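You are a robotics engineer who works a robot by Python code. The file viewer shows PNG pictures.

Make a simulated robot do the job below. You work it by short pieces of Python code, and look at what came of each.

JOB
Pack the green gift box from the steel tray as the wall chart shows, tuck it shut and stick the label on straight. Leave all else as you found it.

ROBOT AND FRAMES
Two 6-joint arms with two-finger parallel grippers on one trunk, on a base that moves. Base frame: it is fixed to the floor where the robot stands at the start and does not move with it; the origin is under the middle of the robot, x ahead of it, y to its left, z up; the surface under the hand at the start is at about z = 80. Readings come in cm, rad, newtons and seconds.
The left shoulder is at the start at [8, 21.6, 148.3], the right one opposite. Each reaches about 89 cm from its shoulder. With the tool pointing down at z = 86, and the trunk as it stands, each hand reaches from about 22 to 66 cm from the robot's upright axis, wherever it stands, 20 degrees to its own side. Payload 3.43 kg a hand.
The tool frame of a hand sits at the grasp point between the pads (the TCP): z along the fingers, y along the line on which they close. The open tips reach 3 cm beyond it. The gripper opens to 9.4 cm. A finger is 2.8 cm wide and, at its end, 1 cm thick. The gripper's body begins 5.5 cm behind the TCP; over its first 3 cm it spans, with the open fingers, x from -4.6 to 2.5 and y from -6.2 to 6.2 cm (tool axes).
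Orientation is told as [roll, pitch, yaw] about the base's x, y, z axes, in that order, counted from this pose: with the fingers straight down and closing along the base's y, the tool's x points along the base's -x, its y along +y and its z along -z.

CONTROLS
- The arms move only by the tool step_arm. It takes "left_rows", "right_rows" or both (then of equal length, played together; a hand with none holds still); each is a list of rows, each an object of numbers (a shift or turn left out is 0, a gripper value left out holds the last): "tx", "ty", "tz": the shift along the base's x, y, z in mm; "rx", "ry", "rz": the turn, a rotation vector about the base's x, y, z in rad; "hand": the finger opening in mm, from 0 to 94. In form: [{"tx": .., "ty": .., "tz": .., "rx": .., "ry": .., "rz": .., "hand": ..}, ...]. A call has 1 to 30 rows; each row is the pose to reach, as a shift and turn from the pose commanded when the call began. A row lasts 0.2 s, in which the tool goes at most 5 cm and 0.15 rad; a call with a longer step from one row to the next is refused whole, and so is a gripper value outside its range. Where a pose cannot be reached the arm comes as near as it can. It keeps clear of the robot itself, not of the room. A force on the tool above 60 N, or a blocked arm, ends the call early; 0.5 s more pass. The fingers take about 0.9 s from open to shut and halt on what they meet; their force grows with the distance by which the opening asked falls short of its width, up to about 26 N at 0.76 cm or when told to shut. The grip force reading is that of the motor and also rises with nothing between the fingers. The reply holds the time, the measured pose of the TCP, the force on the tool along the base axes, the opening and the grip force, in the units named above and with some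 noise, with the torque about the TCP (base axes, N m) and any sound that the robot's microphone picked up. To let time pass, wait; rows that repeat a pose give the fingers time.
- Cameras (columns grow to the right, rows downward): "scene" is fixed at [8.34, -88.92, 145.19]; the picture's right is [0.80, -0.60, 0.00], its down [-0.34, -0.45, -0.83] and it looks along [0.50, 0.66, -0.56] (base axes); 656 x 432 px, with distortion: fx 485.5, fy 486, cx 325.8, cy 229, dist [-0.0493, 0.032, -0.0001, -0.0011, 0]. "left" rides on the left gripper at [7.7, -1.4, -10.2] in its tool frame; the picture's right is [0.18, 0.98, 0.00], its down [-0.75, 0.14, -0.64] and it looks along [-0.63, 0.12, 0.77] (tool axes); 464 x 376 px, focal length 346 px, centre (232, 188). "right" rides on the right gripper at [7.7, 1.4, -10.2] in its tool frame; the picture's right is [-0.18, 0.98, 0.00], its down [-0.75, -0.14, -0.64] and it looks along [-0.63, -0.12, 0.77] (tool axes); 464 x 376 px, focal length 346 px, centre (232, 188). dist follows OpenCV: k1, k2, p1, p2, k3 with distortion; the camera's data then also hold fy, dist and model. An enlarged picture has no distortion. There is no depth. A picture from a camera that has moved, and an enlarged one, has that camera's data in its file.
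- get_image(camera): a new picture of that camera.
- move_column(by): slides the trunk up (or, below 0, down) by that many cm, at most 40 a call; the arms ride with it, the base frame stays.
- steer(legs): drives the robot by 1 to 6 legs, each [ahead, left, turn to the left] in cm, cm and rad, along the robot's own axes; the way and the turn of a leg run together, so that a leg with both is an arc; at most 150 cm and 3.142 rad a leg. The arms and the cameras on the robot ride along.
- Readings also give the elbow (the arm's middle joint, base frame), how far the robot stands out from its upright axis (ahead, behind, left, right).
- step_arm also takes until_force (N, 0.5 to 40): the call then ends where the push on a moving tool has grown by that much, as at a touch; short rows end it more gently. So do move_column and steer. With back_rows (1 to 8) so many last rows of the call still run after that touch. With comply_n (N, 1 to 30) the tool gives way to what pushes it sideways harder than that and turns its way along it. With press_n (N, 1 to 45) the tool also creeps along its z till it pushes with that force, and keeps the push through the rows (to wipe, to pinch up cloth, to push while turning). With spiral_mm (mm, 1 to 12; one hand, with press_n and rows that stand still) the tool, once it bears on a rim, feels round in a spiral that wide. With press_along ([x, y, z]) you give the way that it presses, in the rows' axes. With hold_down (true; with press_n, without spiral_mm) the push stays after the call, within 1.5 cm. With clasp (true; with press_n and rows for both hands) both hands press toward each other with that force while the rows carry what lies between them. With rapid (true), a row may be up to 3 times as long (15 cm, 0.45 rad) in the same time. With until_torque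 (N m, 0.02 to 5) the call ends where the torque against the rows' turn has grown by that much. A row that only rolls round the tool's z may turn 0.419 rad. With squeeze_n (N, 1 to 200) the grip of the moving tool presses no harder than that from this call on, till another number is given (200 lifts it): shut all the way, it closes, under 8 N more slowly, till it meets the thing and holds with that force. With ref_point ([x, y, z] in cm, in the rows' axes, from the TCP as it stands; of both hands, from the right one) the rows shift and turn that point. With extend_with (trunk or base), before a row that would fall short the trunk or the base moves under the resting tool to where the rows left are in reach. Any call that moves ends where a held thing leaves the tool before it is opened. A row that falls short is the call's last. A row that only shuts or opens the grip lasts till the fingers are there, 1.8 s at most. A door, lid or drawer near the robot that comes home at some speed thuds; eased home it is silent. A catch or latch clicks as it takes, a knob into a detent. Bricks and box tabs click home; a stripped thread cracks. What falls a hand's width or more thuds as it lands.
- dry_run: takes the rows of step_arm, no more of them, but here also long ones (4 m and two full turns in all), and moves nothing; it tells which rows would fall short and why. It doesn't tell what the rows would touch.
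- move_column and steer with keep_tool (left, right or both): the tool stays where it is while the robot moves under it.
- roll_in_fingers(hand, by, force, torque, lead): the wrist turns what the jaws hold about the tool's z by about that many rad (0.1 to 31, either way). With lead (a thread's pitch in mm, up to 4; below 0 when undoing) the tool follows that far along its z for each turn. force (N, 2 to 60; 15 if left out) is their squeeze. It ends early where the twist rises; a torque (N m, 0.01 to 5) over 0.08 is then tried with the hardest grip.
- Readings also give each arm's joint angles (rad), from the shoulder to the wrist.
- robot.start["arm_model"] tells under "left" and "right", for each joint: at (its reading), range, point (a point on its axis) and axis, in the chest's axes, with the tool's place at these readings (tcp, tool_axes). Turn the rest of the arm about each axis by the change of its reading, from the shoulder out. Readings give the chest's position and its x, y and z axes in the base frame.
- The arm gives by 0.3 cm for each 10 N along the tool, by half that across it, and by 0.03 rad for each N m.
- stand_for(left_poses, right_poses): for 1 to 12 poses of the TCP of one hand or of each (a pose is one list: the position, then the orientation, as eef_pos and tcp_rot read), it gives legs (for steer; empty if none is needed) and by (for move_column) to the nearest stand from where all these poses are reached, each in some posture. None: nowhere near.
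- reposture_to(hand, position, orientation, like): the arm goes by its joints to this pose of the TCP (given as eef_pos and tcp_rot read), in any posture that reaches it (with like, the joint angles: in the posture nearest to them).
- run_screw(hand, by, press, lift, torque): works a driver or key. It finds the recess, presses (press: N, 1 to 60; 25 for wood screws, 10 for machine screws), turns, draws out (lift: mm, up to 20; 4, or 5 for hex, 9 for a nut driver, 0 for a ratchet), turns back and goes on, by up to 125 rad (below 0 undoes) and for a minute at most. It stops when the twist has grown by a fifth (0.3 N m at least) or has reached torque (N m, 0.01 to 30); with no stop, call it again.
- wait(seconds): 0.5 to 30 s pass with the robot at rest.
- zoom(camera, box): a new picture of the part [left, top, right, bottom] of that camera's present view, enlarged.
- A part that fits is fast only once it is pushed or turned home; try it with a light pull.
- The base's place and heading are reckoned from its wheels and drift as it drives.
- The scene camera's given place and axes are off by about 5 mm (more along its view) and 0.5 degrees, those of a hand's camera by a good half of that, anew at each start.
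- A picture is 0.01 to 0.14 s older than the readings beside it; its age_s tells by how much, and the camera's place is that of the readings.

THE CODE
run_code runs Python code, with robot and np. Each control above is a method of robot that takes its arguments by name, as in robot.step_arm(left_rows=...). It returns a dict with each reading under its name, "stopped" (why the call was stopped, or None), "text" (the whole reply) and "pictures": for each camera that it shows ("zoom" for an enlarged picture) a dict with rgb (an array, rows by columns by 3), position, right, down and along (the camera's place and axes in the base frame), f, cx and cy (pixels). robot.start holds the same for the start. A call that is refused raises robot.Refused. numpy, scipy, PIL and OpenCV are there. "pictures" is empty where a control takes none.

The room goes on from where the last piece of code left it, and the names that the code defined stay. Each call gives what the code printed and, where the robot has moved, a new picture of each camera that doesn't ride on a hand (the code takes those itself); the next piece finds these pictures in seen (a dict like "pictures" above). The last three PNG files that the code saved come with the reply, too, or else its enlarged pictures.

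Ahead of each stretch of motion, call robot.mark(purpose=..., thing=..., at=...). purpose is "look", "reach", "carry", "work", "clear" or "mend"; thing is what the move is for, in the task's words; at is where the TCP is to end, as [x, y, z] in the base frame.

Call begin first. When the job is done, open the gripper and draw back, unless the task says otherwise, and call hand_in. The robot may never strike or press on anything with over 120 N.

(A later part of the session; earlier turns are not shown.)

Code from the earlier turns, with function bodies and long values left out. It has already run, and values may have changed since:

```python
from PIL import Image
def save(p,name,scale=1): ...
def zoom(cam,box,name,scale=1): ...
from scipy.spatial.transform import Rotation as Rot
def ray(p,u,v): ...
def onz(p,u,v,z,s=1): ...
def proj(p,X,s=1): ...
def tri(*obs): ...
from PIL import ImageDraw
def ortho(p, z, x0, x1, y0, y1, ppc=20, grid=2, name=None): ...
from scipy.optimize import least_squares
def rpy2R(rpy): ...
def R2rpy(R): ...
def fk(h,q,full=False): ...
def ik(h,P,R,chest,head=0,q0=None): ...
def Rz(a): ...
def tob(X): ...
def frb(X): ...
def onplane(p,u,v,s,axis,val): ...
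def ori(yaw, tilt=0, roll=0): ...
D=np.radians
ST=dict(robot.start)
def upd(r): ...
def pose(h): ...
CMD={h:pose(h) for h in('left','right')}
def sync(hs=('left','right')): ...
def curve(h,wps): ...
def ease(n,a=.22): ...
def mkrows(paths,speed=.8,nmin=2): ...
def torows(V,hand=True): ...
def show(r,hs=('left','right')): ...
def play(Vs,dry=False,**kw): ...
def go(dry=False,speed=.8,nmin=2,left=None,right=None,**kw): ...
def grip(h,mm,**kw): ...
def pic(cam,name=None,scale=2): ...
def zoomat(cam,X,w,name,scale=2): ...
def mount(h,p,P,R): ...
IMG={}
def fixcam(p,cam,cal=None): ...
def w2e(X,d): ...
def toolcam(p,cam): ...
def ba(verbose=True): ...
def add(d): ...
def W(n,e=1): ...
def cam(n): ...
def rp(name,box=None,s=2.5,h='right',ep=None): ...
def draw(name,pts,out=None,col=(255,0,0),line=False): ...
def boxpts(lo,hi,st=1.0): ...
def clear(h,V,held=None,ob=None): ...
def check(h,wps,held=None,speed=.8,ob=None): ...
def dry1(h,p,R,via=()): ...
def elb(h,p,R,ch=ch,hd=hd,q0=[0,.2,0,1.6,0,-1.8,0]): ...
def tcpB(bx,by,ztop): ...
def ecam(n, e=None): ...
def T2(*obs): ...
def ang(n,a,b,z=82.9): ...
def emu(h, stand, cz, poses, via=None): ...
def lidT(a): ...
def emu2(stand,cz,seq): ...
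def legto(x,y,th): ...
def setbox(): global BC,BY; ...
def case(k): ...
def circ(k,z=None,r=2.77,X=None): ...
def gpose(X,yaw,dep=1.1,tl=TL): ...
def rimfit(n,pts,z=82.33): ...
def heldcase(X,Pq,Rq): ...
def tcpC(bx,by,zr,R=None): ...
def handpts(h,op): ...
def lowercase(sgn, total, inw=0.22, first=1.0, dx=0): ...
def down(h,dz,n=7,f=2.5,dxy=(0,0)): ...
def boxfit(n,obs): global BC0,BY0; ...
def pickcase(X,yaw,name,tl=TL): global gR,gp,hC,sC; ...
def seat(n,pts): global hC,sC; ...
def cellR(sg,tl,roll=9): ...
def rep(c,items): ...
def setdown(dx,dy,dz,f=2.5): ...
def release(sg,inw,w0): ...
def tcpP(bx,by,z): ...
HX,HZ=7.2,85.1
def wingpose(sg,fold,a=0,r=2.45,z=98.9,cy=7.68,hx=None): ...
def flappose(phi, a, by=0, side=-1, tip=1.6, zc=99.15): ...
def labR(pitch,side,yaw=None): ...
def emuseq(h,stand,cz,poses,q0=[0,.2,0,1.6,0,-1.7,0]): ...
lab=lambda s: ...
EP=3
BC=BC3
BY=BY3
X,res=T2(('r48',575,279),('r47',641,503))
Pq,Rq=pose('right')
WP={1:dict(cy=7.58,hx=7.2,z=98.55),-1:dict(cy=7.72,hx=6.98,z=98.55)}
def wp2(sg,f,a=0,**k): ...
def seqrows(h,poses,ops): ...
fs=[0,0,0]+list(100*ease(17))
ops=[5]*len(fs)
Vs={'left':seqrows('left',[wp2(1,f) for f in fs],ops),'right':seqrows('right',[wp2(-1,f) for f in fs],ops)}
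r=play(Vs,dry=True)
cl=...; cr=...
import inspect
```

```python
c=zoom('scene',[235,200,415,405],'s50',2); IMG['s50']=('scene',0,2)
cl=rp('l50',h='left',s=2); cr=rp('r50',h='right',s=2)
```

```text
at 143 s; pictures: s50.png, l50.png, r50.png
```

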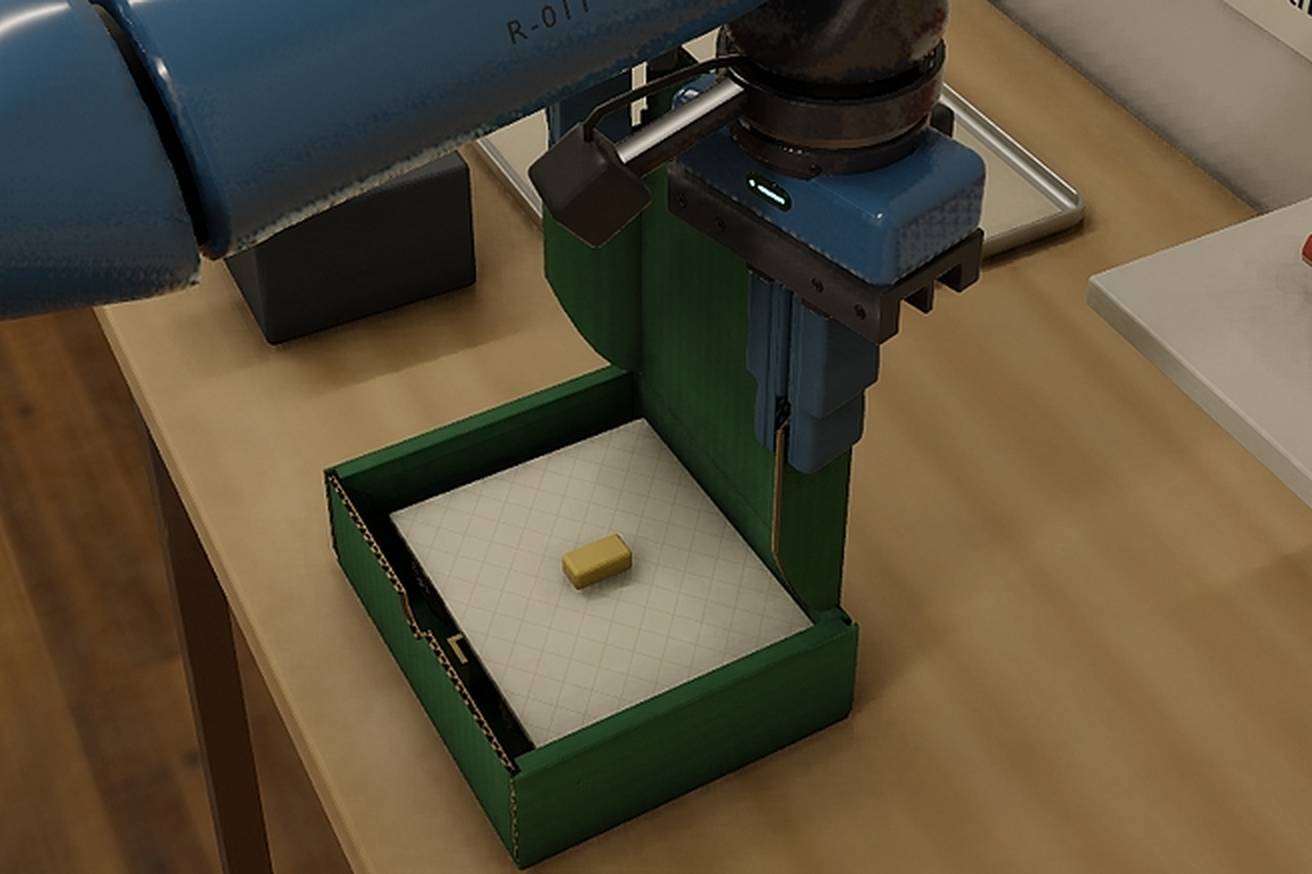

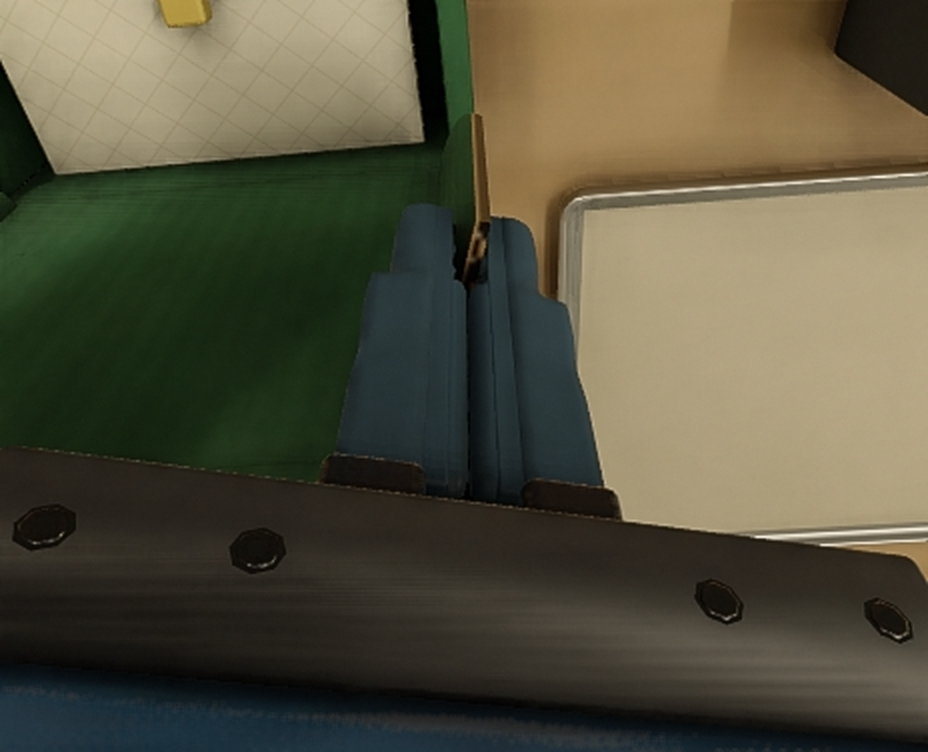

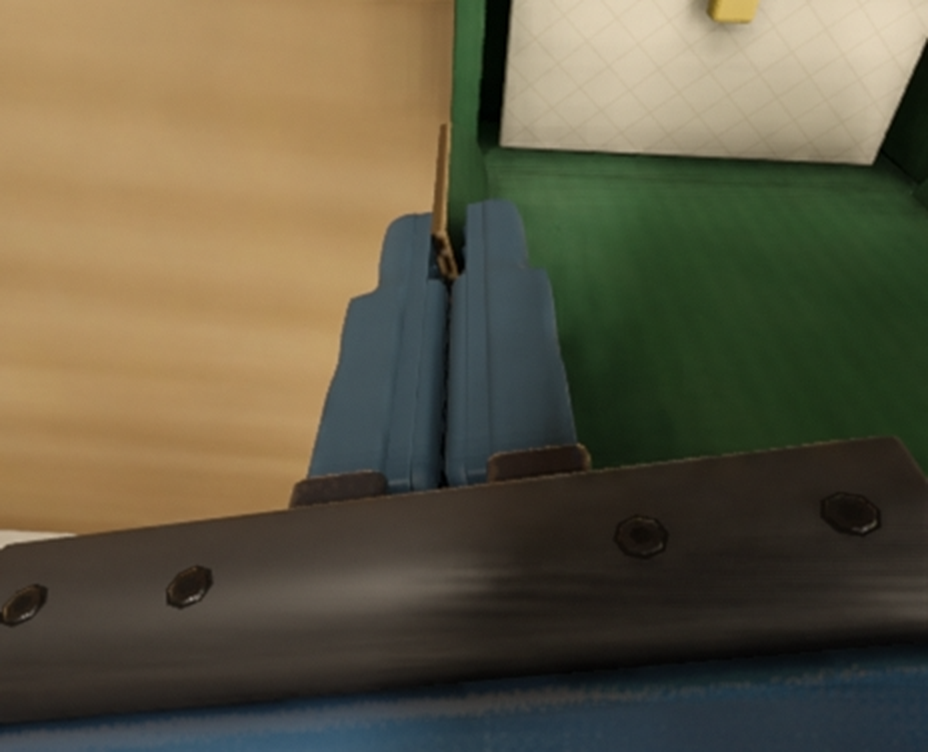

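```python
old={'FLtop':(329,462),'FRtop':(510,768),'BRtop':(857,624),'BRbot':(849,715),'FRbot':(516,862)}
new={'FLtop':(324,470),'FRtop':(514,777),'BRtop':(859,626),'BRbot':(850,716),'FRbot':(520,869)}
c=ecam('s50',EP)
for k in old:
    z=85.2 if 'top' in k else 80.1
    a=tob(onz(c,*old[k],z,2)); b=tob(onz(c,*new[k],z,2)); print(k,a,b,b-a)
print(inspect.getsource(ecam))
import cv2
A=np.array(Image.open('s44.png').convert('RGB')).astype(int); B=np.array(Image.open('s50.png').convert('RGB')).astype(int)
print(A.shape,B.shape)
ov=np.stack([A.mean(2),B.mean(2),B.mean(2)],-1)*1.8
Image.fromarray(np.clip(ov,0,255).astype(np.uint8)[330:880,280:920]).resize((1280,1100)).save('ov.png')
print(ST)
```

```text
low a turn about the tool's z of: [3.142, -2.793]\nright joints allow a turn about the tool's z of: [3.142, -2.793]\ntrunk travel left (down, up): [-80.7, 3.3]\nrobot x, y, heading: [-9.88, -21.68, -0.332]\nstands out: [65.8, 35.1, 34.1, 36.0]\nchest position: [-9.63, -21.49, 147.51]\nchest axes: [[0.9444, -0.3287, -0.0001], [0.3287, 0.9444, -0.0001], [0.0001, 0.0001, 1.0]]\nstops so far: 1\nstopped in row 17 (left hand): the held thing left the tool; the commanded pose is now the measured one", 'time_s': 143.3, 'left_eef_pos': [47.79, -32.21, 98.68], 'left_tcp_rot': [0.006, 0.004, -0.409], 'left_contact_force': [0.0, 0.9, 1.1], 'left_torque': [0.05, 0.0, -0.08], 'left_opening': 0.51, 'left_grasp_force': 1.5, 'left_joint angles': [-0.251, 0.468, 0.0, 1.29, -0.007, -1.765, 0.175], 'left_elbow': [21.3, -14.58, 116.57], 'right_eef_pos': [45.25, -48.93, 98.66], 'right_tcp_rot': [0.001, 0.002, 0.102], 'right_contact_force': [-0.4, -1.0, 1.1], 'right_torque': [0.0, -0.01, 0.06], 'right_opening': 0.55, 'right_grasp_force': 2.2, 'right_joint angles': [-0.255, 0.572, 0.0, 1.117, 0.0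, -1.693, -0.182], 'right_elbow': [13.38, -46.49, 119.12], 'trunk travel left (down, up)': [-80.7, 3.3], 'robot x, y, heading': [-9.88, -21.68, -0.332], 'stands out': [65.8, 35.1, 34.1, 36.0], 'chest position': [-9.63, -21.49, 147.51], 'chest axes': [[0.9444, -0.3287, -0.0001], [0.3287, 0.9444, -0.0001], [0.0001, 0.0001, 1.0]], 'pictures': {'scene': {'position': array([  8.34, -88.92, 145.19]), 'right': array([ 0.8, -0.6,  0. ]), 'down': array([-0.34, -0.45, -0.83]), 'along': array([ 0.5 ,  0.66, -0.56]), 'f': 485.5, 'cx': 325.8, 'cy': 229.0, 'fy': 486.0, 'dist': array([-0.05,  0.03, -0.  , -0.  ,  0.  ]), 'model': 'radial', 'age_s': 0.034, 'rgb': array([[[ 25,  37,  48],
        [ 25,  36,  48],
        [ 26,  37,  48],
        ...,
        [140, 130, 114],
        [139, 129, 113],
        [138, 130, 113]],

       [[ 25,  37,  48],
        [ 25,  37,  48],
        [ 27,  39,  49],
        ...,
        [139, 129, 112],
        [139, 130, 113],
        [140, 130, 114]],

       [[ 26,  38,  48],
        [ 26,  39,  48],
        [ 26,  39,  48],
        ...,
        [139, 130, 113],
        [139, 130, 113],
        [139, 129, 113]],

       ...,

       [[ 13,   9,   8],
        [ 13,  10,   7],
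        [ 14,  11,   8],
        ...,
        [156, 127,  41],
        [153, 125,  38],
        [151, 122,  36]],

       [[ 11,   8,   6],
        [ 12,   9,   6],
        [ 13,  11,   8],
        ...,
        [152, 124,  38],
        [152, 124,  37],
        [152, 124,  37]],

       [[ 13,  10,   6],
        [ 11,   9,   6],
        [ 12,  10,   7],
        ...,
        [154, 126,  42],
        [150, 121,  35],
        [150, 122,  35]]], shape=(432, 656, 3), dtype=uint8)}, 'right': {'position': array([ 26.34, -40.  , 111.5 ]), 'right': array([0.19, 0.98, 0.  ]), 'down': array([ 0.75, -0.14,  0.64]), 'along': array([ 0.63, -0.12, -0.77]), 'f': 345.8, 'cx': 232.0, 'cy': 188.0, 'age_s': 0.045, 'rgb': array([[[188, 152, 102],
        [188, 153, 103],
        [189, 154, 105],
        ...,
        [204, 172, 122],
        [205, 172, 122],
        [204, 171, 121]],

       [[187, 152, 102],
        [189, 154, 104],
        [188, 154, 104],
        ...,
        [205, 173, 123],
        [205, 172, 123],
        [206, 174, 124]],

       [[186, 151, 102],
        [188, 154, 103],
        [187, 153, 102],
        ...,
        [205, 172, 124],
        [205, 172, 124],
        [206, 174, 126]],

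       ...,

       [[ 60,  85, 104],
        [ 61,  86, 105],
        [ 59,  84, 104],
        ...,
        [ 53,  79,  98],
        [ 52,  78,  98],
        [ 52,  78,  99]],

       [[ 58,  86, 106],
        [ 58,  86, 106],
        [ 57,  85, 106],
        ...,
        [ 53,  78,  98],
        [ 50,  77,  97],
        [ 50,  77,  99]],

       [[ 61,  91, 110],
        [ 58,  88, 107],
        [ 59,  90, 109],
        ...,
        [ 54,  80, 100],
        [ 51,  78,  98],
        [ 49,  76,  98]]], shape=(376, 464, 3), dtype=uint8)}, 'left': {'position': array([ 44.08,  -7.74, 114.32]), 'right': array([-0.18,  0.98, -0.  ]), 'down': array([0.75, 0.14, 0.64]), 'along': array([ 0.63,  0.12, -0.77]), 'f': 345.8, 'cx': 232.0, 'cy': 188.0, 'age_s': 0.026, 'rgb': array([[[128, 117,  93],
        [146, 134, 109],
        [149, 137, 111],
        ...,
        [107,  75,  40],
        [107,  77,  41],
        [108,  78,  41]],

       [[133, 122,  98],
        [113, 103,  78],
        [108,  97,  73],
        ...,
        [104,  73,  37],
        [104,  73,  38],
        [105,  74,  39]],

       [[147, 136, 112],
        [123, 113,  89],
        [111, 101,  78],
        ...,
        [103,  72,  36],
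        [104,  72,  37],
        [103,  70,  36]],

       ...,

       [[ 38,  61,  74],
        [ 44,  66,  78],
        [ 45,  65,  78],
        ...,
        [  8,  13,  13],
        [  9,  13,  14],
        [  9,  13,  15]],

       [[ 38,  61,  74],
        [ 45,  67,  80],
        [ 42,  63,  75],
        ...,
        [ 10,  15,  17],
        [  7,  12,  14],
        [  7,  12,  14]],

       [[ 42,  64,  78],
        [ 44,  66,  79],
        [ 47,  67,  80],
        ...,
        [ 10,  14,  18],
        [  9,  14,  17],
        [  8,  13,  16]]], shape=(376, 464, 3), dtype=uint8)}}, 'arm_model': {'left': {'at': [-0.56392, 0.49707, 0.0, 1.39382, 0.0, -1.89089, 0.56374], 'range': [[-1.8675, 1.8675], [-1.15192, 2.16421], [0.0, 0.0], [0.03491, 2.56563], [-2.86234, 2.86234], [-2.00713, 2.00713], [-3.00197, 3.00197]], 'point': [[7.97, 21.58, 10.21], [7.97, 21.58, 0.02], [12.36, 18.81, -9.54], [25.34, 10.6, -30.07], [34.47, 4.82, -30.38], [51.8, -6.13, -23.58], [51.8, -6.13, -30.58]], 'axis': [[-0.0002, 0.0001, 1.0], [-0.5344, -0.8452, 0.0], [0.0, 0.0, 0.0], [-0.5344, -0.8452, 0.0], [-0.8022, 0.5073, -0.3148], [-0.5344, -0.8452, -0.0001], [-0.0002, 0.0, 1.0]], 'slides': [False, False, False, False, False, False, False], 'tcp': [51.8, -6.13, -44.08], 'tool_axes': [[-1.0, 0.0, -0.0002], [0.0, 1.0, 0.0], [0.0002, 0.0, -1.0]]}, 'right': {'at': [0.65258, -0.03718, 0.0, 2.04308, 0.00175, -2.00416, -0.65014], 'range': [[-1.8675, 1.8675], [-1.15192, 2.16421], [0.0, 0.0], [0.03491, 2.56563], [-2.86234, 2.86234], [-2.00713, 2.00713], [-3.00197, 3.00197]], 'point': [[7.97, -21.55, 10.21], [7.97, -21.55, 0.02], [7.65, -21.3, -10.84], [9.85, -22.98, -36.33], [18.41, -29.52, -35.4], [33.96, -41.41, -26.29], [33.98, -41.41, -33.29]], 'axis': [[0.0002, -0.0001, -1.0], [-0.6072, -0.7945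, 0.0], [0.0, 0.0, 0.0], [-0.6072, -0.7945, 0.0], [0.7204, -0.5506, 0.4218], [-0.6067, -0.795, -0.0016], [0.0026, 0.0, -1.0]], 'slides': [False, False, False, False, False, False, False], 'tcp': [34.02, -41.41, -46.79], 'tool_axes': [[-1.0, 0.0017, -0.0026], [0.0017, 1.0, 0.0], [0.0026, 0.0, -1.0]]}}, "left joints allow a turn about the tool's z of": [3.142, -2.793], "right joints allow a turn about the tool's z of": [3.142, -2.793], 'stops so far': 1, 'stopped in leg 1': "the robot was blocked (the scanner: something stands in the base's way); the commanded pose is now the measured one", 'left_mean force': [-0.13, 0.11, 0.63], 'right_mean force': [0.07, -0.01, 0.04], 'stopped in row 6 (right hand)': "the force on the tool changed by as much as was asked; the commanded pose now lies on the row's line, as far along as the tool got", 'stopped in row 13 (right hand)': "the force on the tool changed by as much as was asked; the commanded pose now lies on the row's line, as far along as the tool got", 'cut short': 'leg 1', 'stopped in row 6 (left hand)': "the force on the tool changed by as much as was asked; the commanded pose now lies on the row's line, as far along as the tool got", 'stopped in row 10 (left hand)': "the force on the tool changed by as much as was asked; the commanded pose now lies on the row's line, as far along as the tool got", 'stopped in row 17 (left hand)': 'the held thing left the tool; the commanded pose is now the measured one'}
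at 143 s; pictures: ov.png
```

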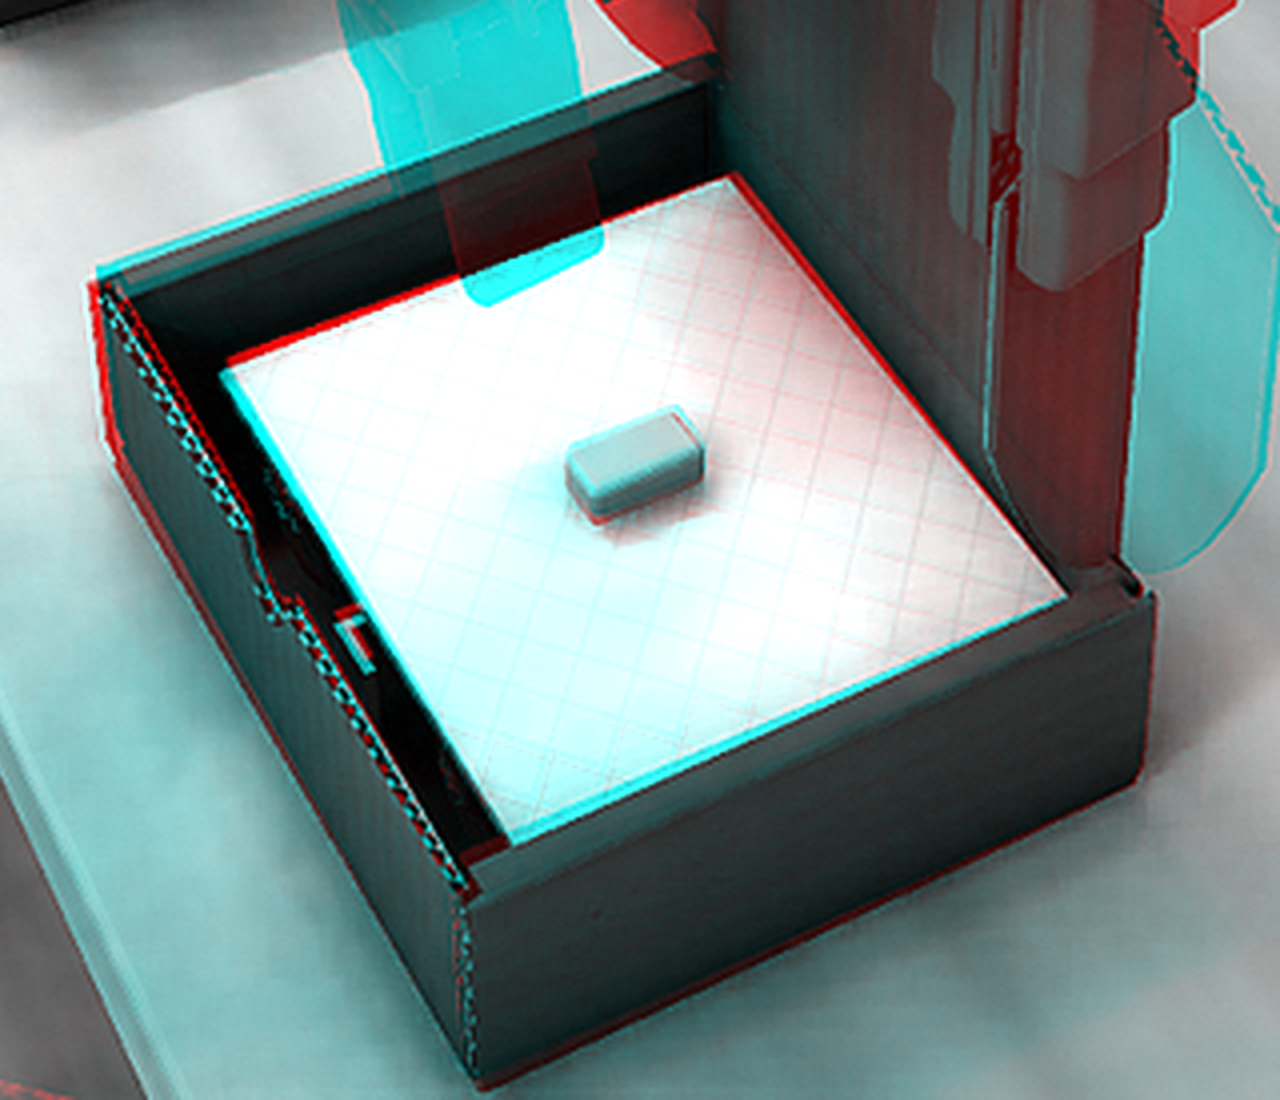

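```python
c=ecam('s50',EP)
A=[];B=[]
for k in old:
    z=85.2 if 'top' in k else 80.1
    a=tob(onz(c,*old[k],z,2)); b=tob(onz(c,*new[k],z,2)); print(k,a,b,b-a); A.append(a[:2]); B.append(b[:2])
A=np.array(A);B=np.array(B)
s=least_squares(lambda x:(A@Rz(x[2])[:2,:2].T+x[:2]-B).ravel(),np.zeros(3)); print(s.x[:2],np.degrees(s.x[2]),np.abs(s.fun).max())
for sg,h in((1,'left'),(-1,'right')):
    print(h,tob(pose(h)[0]),tob(wp2(sg,75.5)[0]))
```

```text
FLtop [-7.12  9.08 85.2 ] [-7.47  8.73 85.2 ] [-0.36 -0.35 -0.  ]
FRtop [-7.19 -8.64 85.2 ] [-7.24 -9.06 85.2 ] [-0.04 -0.42  0.  ]
BRtop [ 7.3  -8.94 85.2 ] [ 7.31 -9.06 85.2 ] [ 0.01 -0.12  0.  ]
BRbot [ 7.23 -9.   80.1 ] [ 7.23 -9.06 80.1 ] [ 0.01 -0.06  0.  ]
FRbot [-7.24 -8.79 80.1 ] [-7.24 -9.13 80.1 ] [-0.   -0.34  0.  ]
[-0.18 -0.23] 1.112031817133206 0.049068430724416245
left [ 4.74  8.33 98.68] [ 4.87  8.34 98.55]
right [ 4.8  -8.58 98.66] [ 4.65 -8.48 98.55]
at 143 s; pictures: none, as the robot has not moved
```

```python
BC=frb([-.18,-.23,0]); BY=BY+D(1.1); print(BC,np.degrees(BY))
fs=[78,84,91,98,105,110,112,110,104,97,92,90]
ops=[5,5,5,5,5,5,5,8,16,24,30,30]
Vs={}
for sg,h in((1,'left'),(-1,'right')):
    off=CMD[h][0]-wp2(sg,74.5)[0]; print(h,off)
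    poses=[]
    for i,f in enumerate(fs):
        p,R=wp2(sg,f); poses.append((p+off*max(0,1-(i+1)/4),R))
    Vs[h]=seqrows(h,poses,ops)
r=play(Vs,dry=True)
if 'short' not in r['text']:
    robot.mark(purpose='work',thing='wings of the green gift box',at=wp2(-1,90)[0].tolist())
    r=play(Vs)
    c=zoom('scene',[235,200,415,405],'s51',2); IMG['s51']=('scene',0,2)
    cl=rp('l51',h='left',s=2); cr=rp('r51',h='right',s=2)
```

```text
[ 41.61 -39.91   0.  ] -7.723438172253148
left [0.22 0.06 0.13]
right [0.17 0.05 0.11]
12 rows: every row is in reach
t 146.2 stopped: None
  left pos [ 47.41 -32.89  98.51] rpy [ 0.  -0.2 -7.7] err [ 0.05  0.   -0.04] F [0.4, -0.2, 0.0] T [0.0, 0.01, 0.02] open 2.97 grip 0.4
  right pos [ 45.11 -48.37  98.56] rpy [-0.3  0.1 -7.6] err [ 0.07 -0.05  0.01] F [0.2, -0.7, -0.4] T [-0.03, -0.02, 0.03] open 3.05 grip 0.4
  chest [-9.6, -21.52, 147.5] {"left joints allow a turn about the tool's z of": [3.316, -2.443], "right joints allow a turn about the tool's z of": [2.793, -2.967], 'stops so far': 1}
at 146 s; pictures: scene, s51.png, l51.png, r51.png
```

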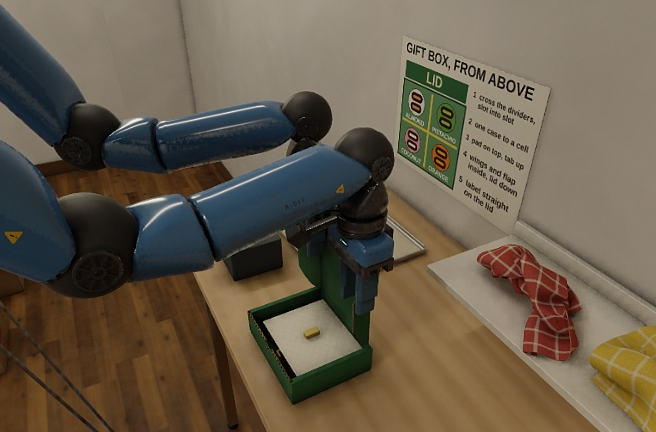

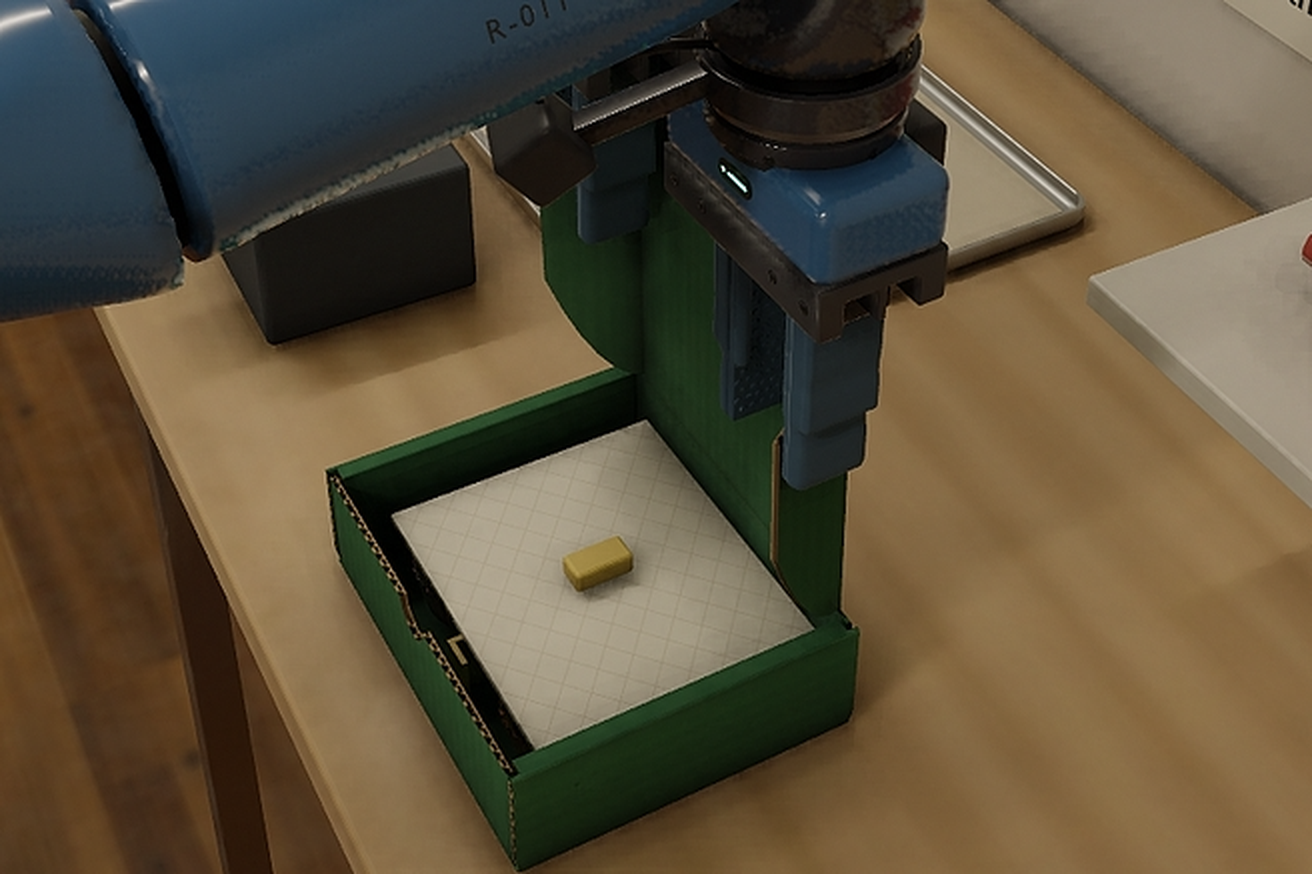

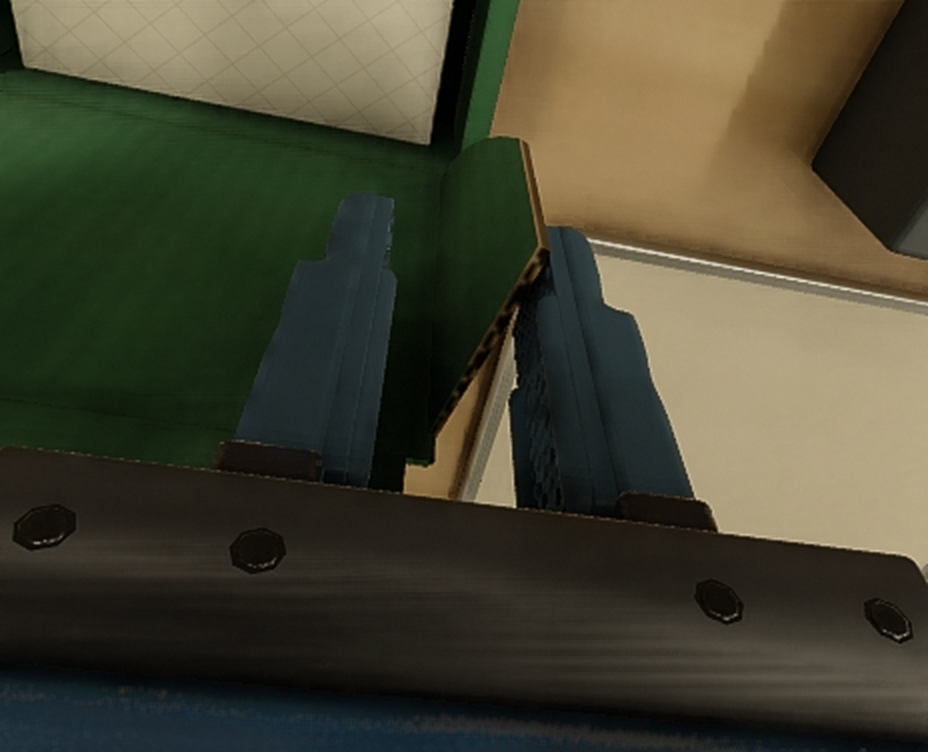

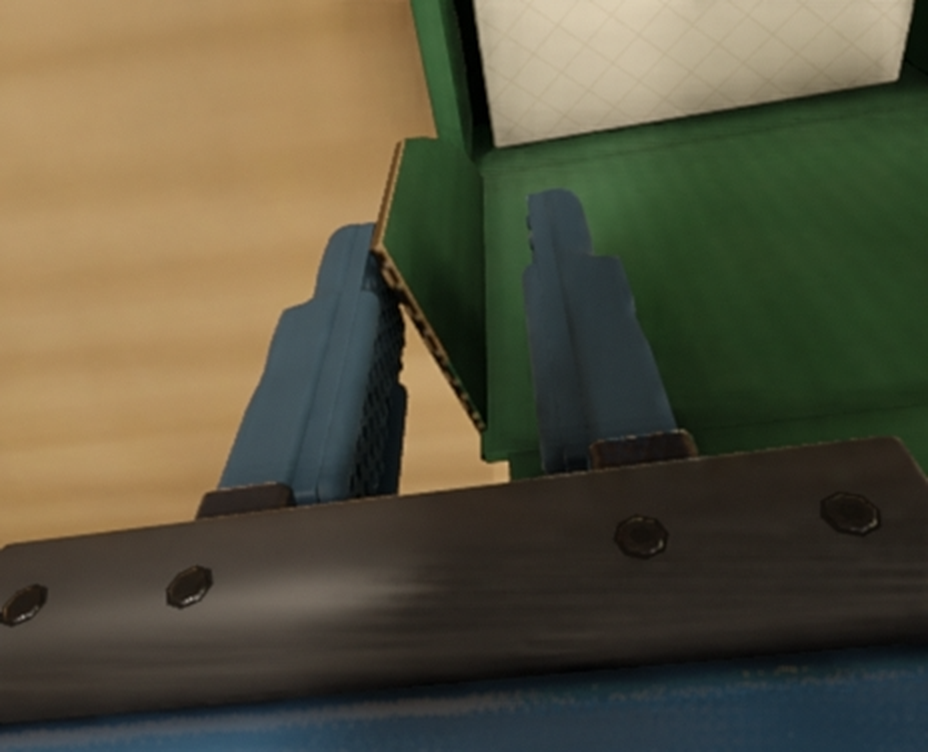

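```python
c=ecam('s51',EP)
def onwing(c,u,v,s,sg,f,hx=7.1,cy=7.6):
    o,d=ray(c,(u+.5)/s-.5,(v+.5)/s-.5); ob=tob(o); db=Rz(-BY)@d
    n=np.array([np.cos(D(f)),sg*np.sin(D(f)),0]); p0=np.array([hx,sg*cy,0]); t=((p0-ob)@n)/(db@n); X=ob+t*db
    return np.round([(X-p0)@np.array([-np.sin(D(f)),sg*np.cos(D(f)),0]),X[2]-HZ],2)
for uv in [(628,368),(610,358),(590,343),(575,328),(562,312),(552,293),(546,275),(543,215)]: print(uv,onwing(c,*uv,2,1,70,cy=7.5))
def lidrows(A=60,n=12,f=98):
    fs=[90,92,95,f]; ops=[22,13,6,4]; As=[0,0,0,2]
    e=ease(n)
    As+=list(2+(A-2)*e); fs+=[f]*n; ops+=[4]*n
    return {h:seqrows(h,[wp2(sg,ff,a) for ff,a in zip(fs,As)],ops) for sg,h in((1,'left'),(-1,'right'))}
print(ease(12))
for A in (60,65): play(lidrows(A,13),dry=True)
ch=np.array(ST['chest position']); hd=ST['robot x, y, heading'][2]
for sg,h in((1,'left'),(-1,'right')):
    q=np.array(ST[h+'_joint angles'])
    for a in (0,20,40,50,60):
        q,e,m=ik(h,*wp2(sg,98,a),ch,hd,q); print(h,a,q.round(2),round(e,2),round(m,2))
```

```text
(628, 368) [0.57 0.83]
(610, 358) [1.36 1.51]
(590, 343) [2.22 2.48]
(575, 328) [2.85 3.41]
(562, 312) [3.39 4.36]
(552, 293) [3.78 5.45]
(546, 275) [4.01 6.44]
(543, 215) [4.04 9.57]
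[0.04 0.1  0.2  0.3  0.4  0.5  0.6  0.7  0.8  0.9  0.96 1.  ]
17 rows: every row is in reach
17 rows: every row is in reach
left 0 [-0.28  0.47  0.    1.28  0.   -1.75  0.61] 0.0 0.25
left 20 [-0.4   0.18  0.    1.63 -0.19 -1.51  0.72] 0.0 0.5
left 40 [-0.57 -0.04  0.    1.68 -0.51 -1.14  1.  ] 0.0 0.86
left 50 [-0.65 -0.1   0.    1.6  -0.76 -0.98  1.25] 0.0 0.97
left 60 [-0.73 -0.12  0.    1.45 -1.09 -0.9   1.6 ] 0.0 1.04
right 0 [-0.27  0.56  0.    1.14  0.   -1.7   0.21] 0.0 0.31
right 20 [-0.29  0.21  0.    1.58 -0.03 -1.44  0.23] 0.0 0.57
right 40 [-0.31 -0.07  0.    1.7  -0.09 -0.94  0.28] 0.0 0.87
right 50 [-0.33 -0.16  0.    1.65 -0.17 -0.63  0.36] 0.0 0.92
right 60 [-0.34 -0.2   0.    1.52 -0.43 -0.3   0.63] 0.0 0.95
at 146 s; pictures: scene
```

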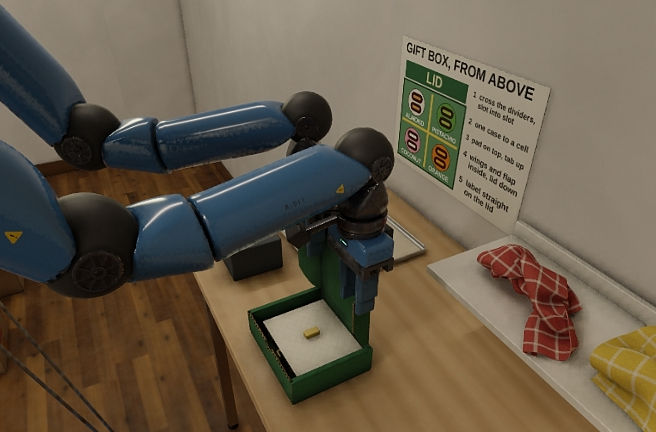

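```python
robot.mark(purpose='work',thing='wings and lid of the green gift box',at=wp2(-1,98,62)[0].tolist())
r=play(lidrows(62,13))
c=zoom('scene',[215,220,395,425],'s52',2); IMG['s52']=('scene',0,2)
cl=rp('l52',h='left',s=2); cr=rp('r52',h='right',s=2)
```

```text
t 150.5 stopped: None
  left pos [ 36.72 -31.96  89.29] rpy [-15. -61.   9.] err [-0.11 -0.15  0.04] F [0.4, 1.4, 0.8] T [-0.02, -0.01, 0.0] open 0.34 grip 0.1
  right pos [ 34.65 -46.56  89.04] rpy [ 14.  -60.7 -24. ] err [-0.07  0.02 -0.02] F [-0.1, -0.3, 0.3] T [0.0, 0.01, 0.0] open 0.57 grip 0.0
  chest [-9.64, -21.51, 147.51] {"left joints allow a turn about the tool's z of": [4.538, -1.222], "right joints allow a turn about the tool's z of": [2.269, -3.84], 'stops so far': 1}
at 150 s; pictures: scene, s52.png, l52.png, r52.png
```

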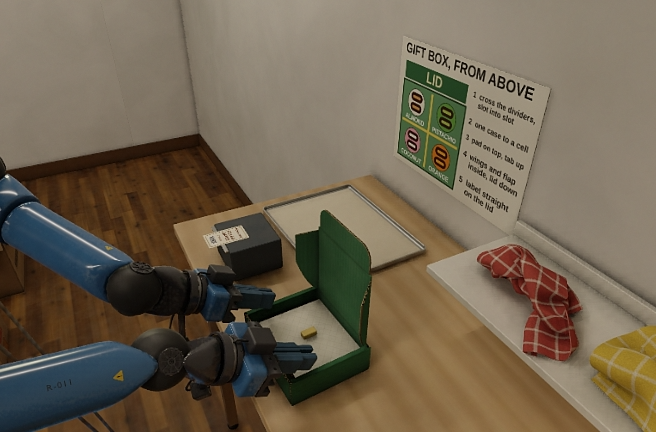

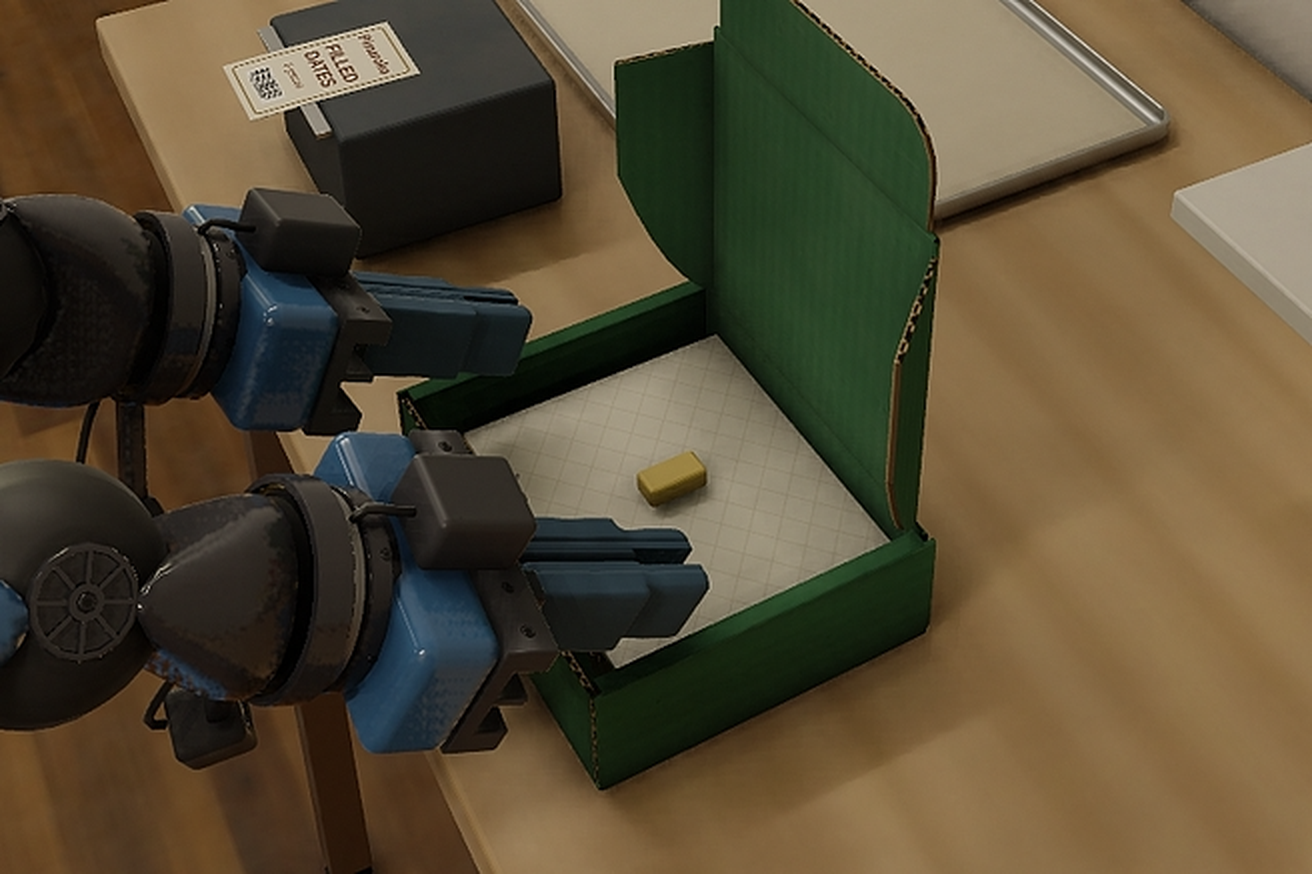

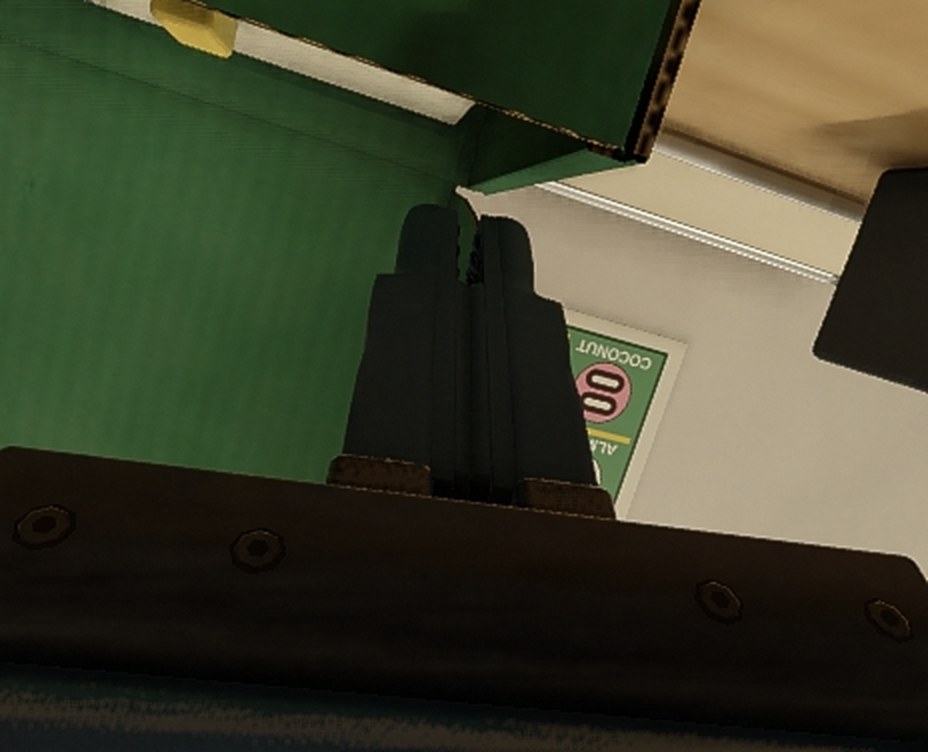

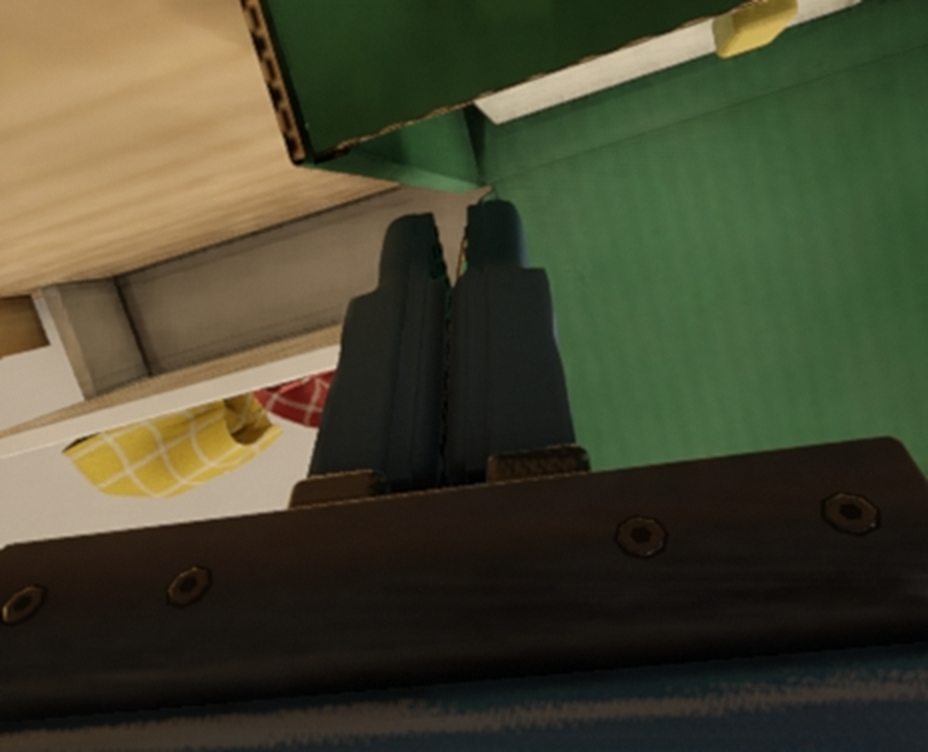

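```python
c=ecam('s52',EP)
def model(a,fl,fr,phi,hx=7.2):
    R,t=lidT(D(a)); out=[]
    prof=[(0,.4),(1.36,1.51),(2.22,2.48),(2.85,3.41),(3.39,4.36),(3.78,5.45),(4.05,6.5),(4.05,11.9),(0,13.35)]
    for sg,f in((1,fl),(-1,fr)):
        out.append([frb(R@np.array([hx-r*np.sin(D(f)),sg*(7.6+r*np.cos(D(f))),HZ+al])+t) for r,al in prof])
    out.append([frb(R@np.array([hx,y,HZ+al])+t) for y,al in [(7.7,0),(7.7,14.05),(-7.7,14.05),(-7.7,0)]])
    out.append([frb(R@np.array([hx-s*np.sin(D(phi)),y,HZ+14.05+s*np.cos(D(phi))])+t) for y,s in [(7.2,0),(7.2,4.5),(-7.2,4.5),(-7.2,0)]])
    out.append([frb([x,y,85.2]) for x,y in [(7.35,8.9),(-7.2,8.9),(-7.2,-8.9),(7.35,-8.9)]])
    return out
def over(name,polys,out,c=None):
    c=c or ecam(name,EP); s=IMG[name][2]; im=Image.open(name+'.png').convert('RGB'); d=ImageDraw.Draw(im)
    for P in polys:
        uv=proj(c,np.array(P),s); d.line([tuple(x) for x in uv],fill=(255,0,0))
    im.save(out+'.png')
over('s52',model(0,70,70,0),'o52')
for nm,uv,z in (('Lwing tip top',(616,63),97.0),('Lwing root',(713,42),98.45),('Rwing tip top',(897,362),97.0),('Rwing root',(934,258),98.45),('crease L',(716,28),99.15),('crease R',(936,237),99.15),('FL',(398,390),85.2),('FR',(593,697),85.2),('BR',(935,541),85.2)):
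    print(nm,tob(onz(c,*uv,z,2)))
```

```text
Lwing tip top [ 3.58 10.41 97.  ]
Lwing root [ 6.74  7.91 98.45]
Rwing tip top [  3.77 -10.13  97.  ]
Rwing root [ 6.89 -7.65 98.45]
crease L [ 6.84  7.82 99.15]
crease R [ 7.09 -7.41 99.15]
FL [-7.67  9.05 85.2 ]
FR [-7.54 -8.79 85.2 ]
BR [ 7.   -8.81 85.2 ]
at 150 s; pictures: o52.png
```

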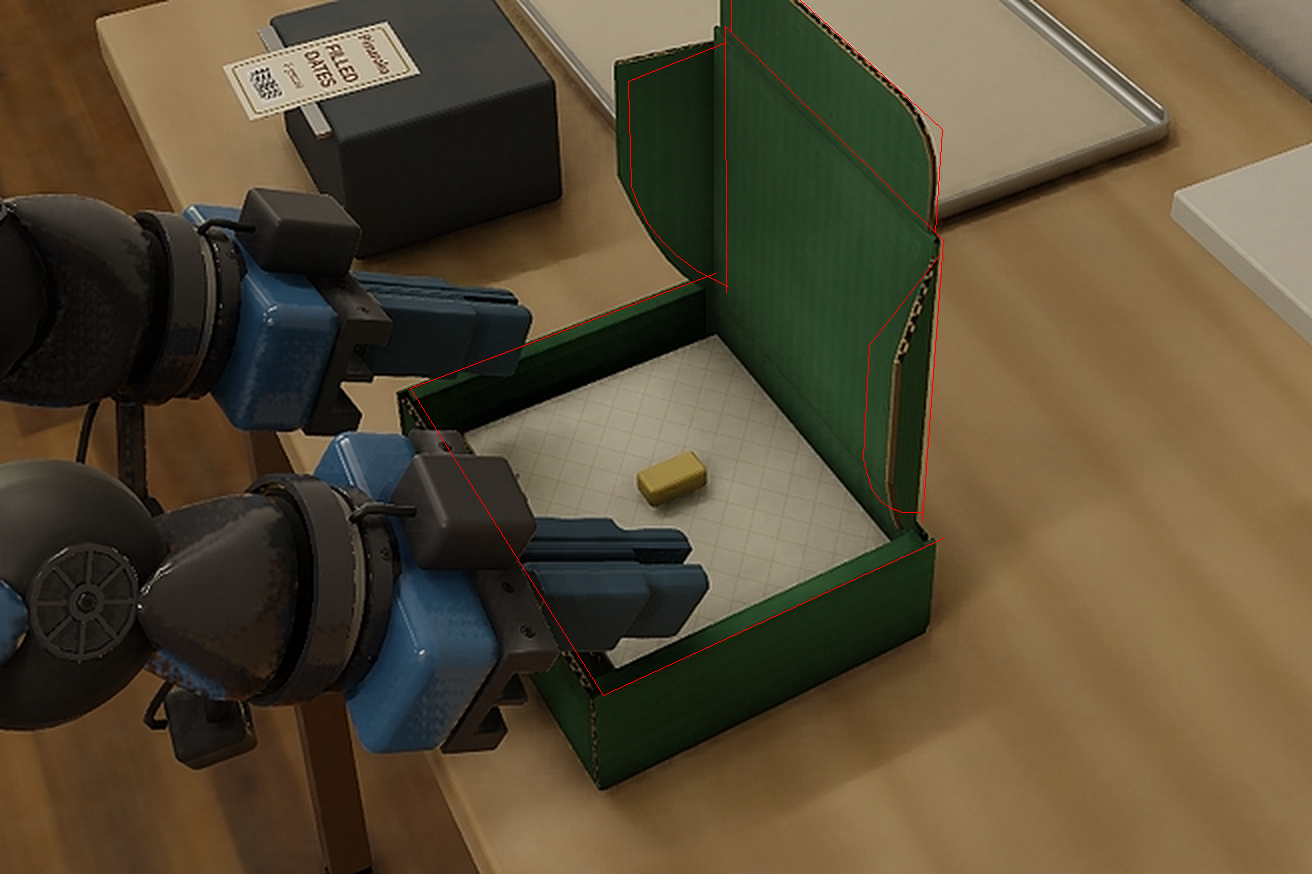

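```python
c=zoom('scene',[235,200,415,405],'s53',2); IMG['s53']=('scene',0,2)
def track(n0,n1,pts,w=22,sr=22):
    A=cv2.cvtColor(np.array(Image.open(n0+'.png').convert('RGB')),cv2.COLOR_RGB2GRAY).astype(np.float32); B=cv2.cvtColor(np.array(Image.open(n1+'.png').convert('RGB')),cv2.COLOR_RGB2GRAY).astype(np.float32)
    out=[]
    for u,v in pts:
        T=A[v-w:v+w+1,u-w:u+w+1]; S=B[v-w-sr:v+w+sr+1,u-w-sr:u+w+sr+1]; m=cv2.matchTemplate(S,T,cv2.TM_CCOEFF_NORMED); j,i=np.unravel_index(m.argmax(),m.shape)
        def sub(a,b,c): return .5*(a-c)/(a-2*b+c)
        du=i-sr+(sub(*m[j,i-1:i+2]) if 0<i<m.shape[1]-1 else 0); dv=j-sr+(sub(*m[j-1:j+2,i]) if 0<j<m.shape[0]-1 else 0); out.append((u+du,v+dv,m.max()))
    return out
pts=[(327,470,85.2),(512,777,85.2),(859,628,85.2),(852,718,80.1),(598,563,84.2),(645,421,83.47),(812,629,83.47)]
tr=track('s51','s53',[p[:2] for p in pts]); c=ecam('s53',EP); A=[];B=[]
for p,t in zip(pts,tr):
    a=tob(onz(c,*p,2)); b=tob(onz(c,t[0],t[1],p[2],2)); print(a[:2],(b-a)[:2],round(t[2],2))
    if t[2]>.8: A.append(a[:2]); B.append(b[:2])
A=np.array(A);B=np.array(B)
s=least_squares(lambda x:(A@Rz(x[2])[:2,:2].T+x[:2]-B).ravel(),np.zeros(3)); print(s.x[:2],np.degrees(s.x[2]),np.abs(s.fun).max()); SH=s.x
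for n,uv in (('l51',(436,433)),('r51',(484,431)),('l51',(545,250)),('r51',(376,250))):
    print(n,tob(onz(cam(n),*uv,98.45 if uv[1]>300 else 97.0,2)))
```

```text
[-7.01  9.03] [-0.82 -0.45] 0.73
[-7.28 -8.65] [-0.22 -0.11] 0.56
[ 7.27 -9.06] [-0.24  0.28] 0.97
[ 7.25 -9.09] [-0.22  0.29] 0.99
[ 0.69 -0.31] [-0.39  0.21] 0.99
[6.86 6.73] [-0.59  0.33] 0.99
[ 6.61 -6.94] [-0.3   0.26] 0.97
[-0.42  0.16] 1.1597743778029435 0.03848600149061643
l51 [ 7.03  7.53 98.45]
r51 [ 6.94 -7.84 98.45]
l51 [ 3.32  8.96 97.  ]
r51 [ 3.17 -9.31 97.  ]
at 150 s; pictures: s53.png
```

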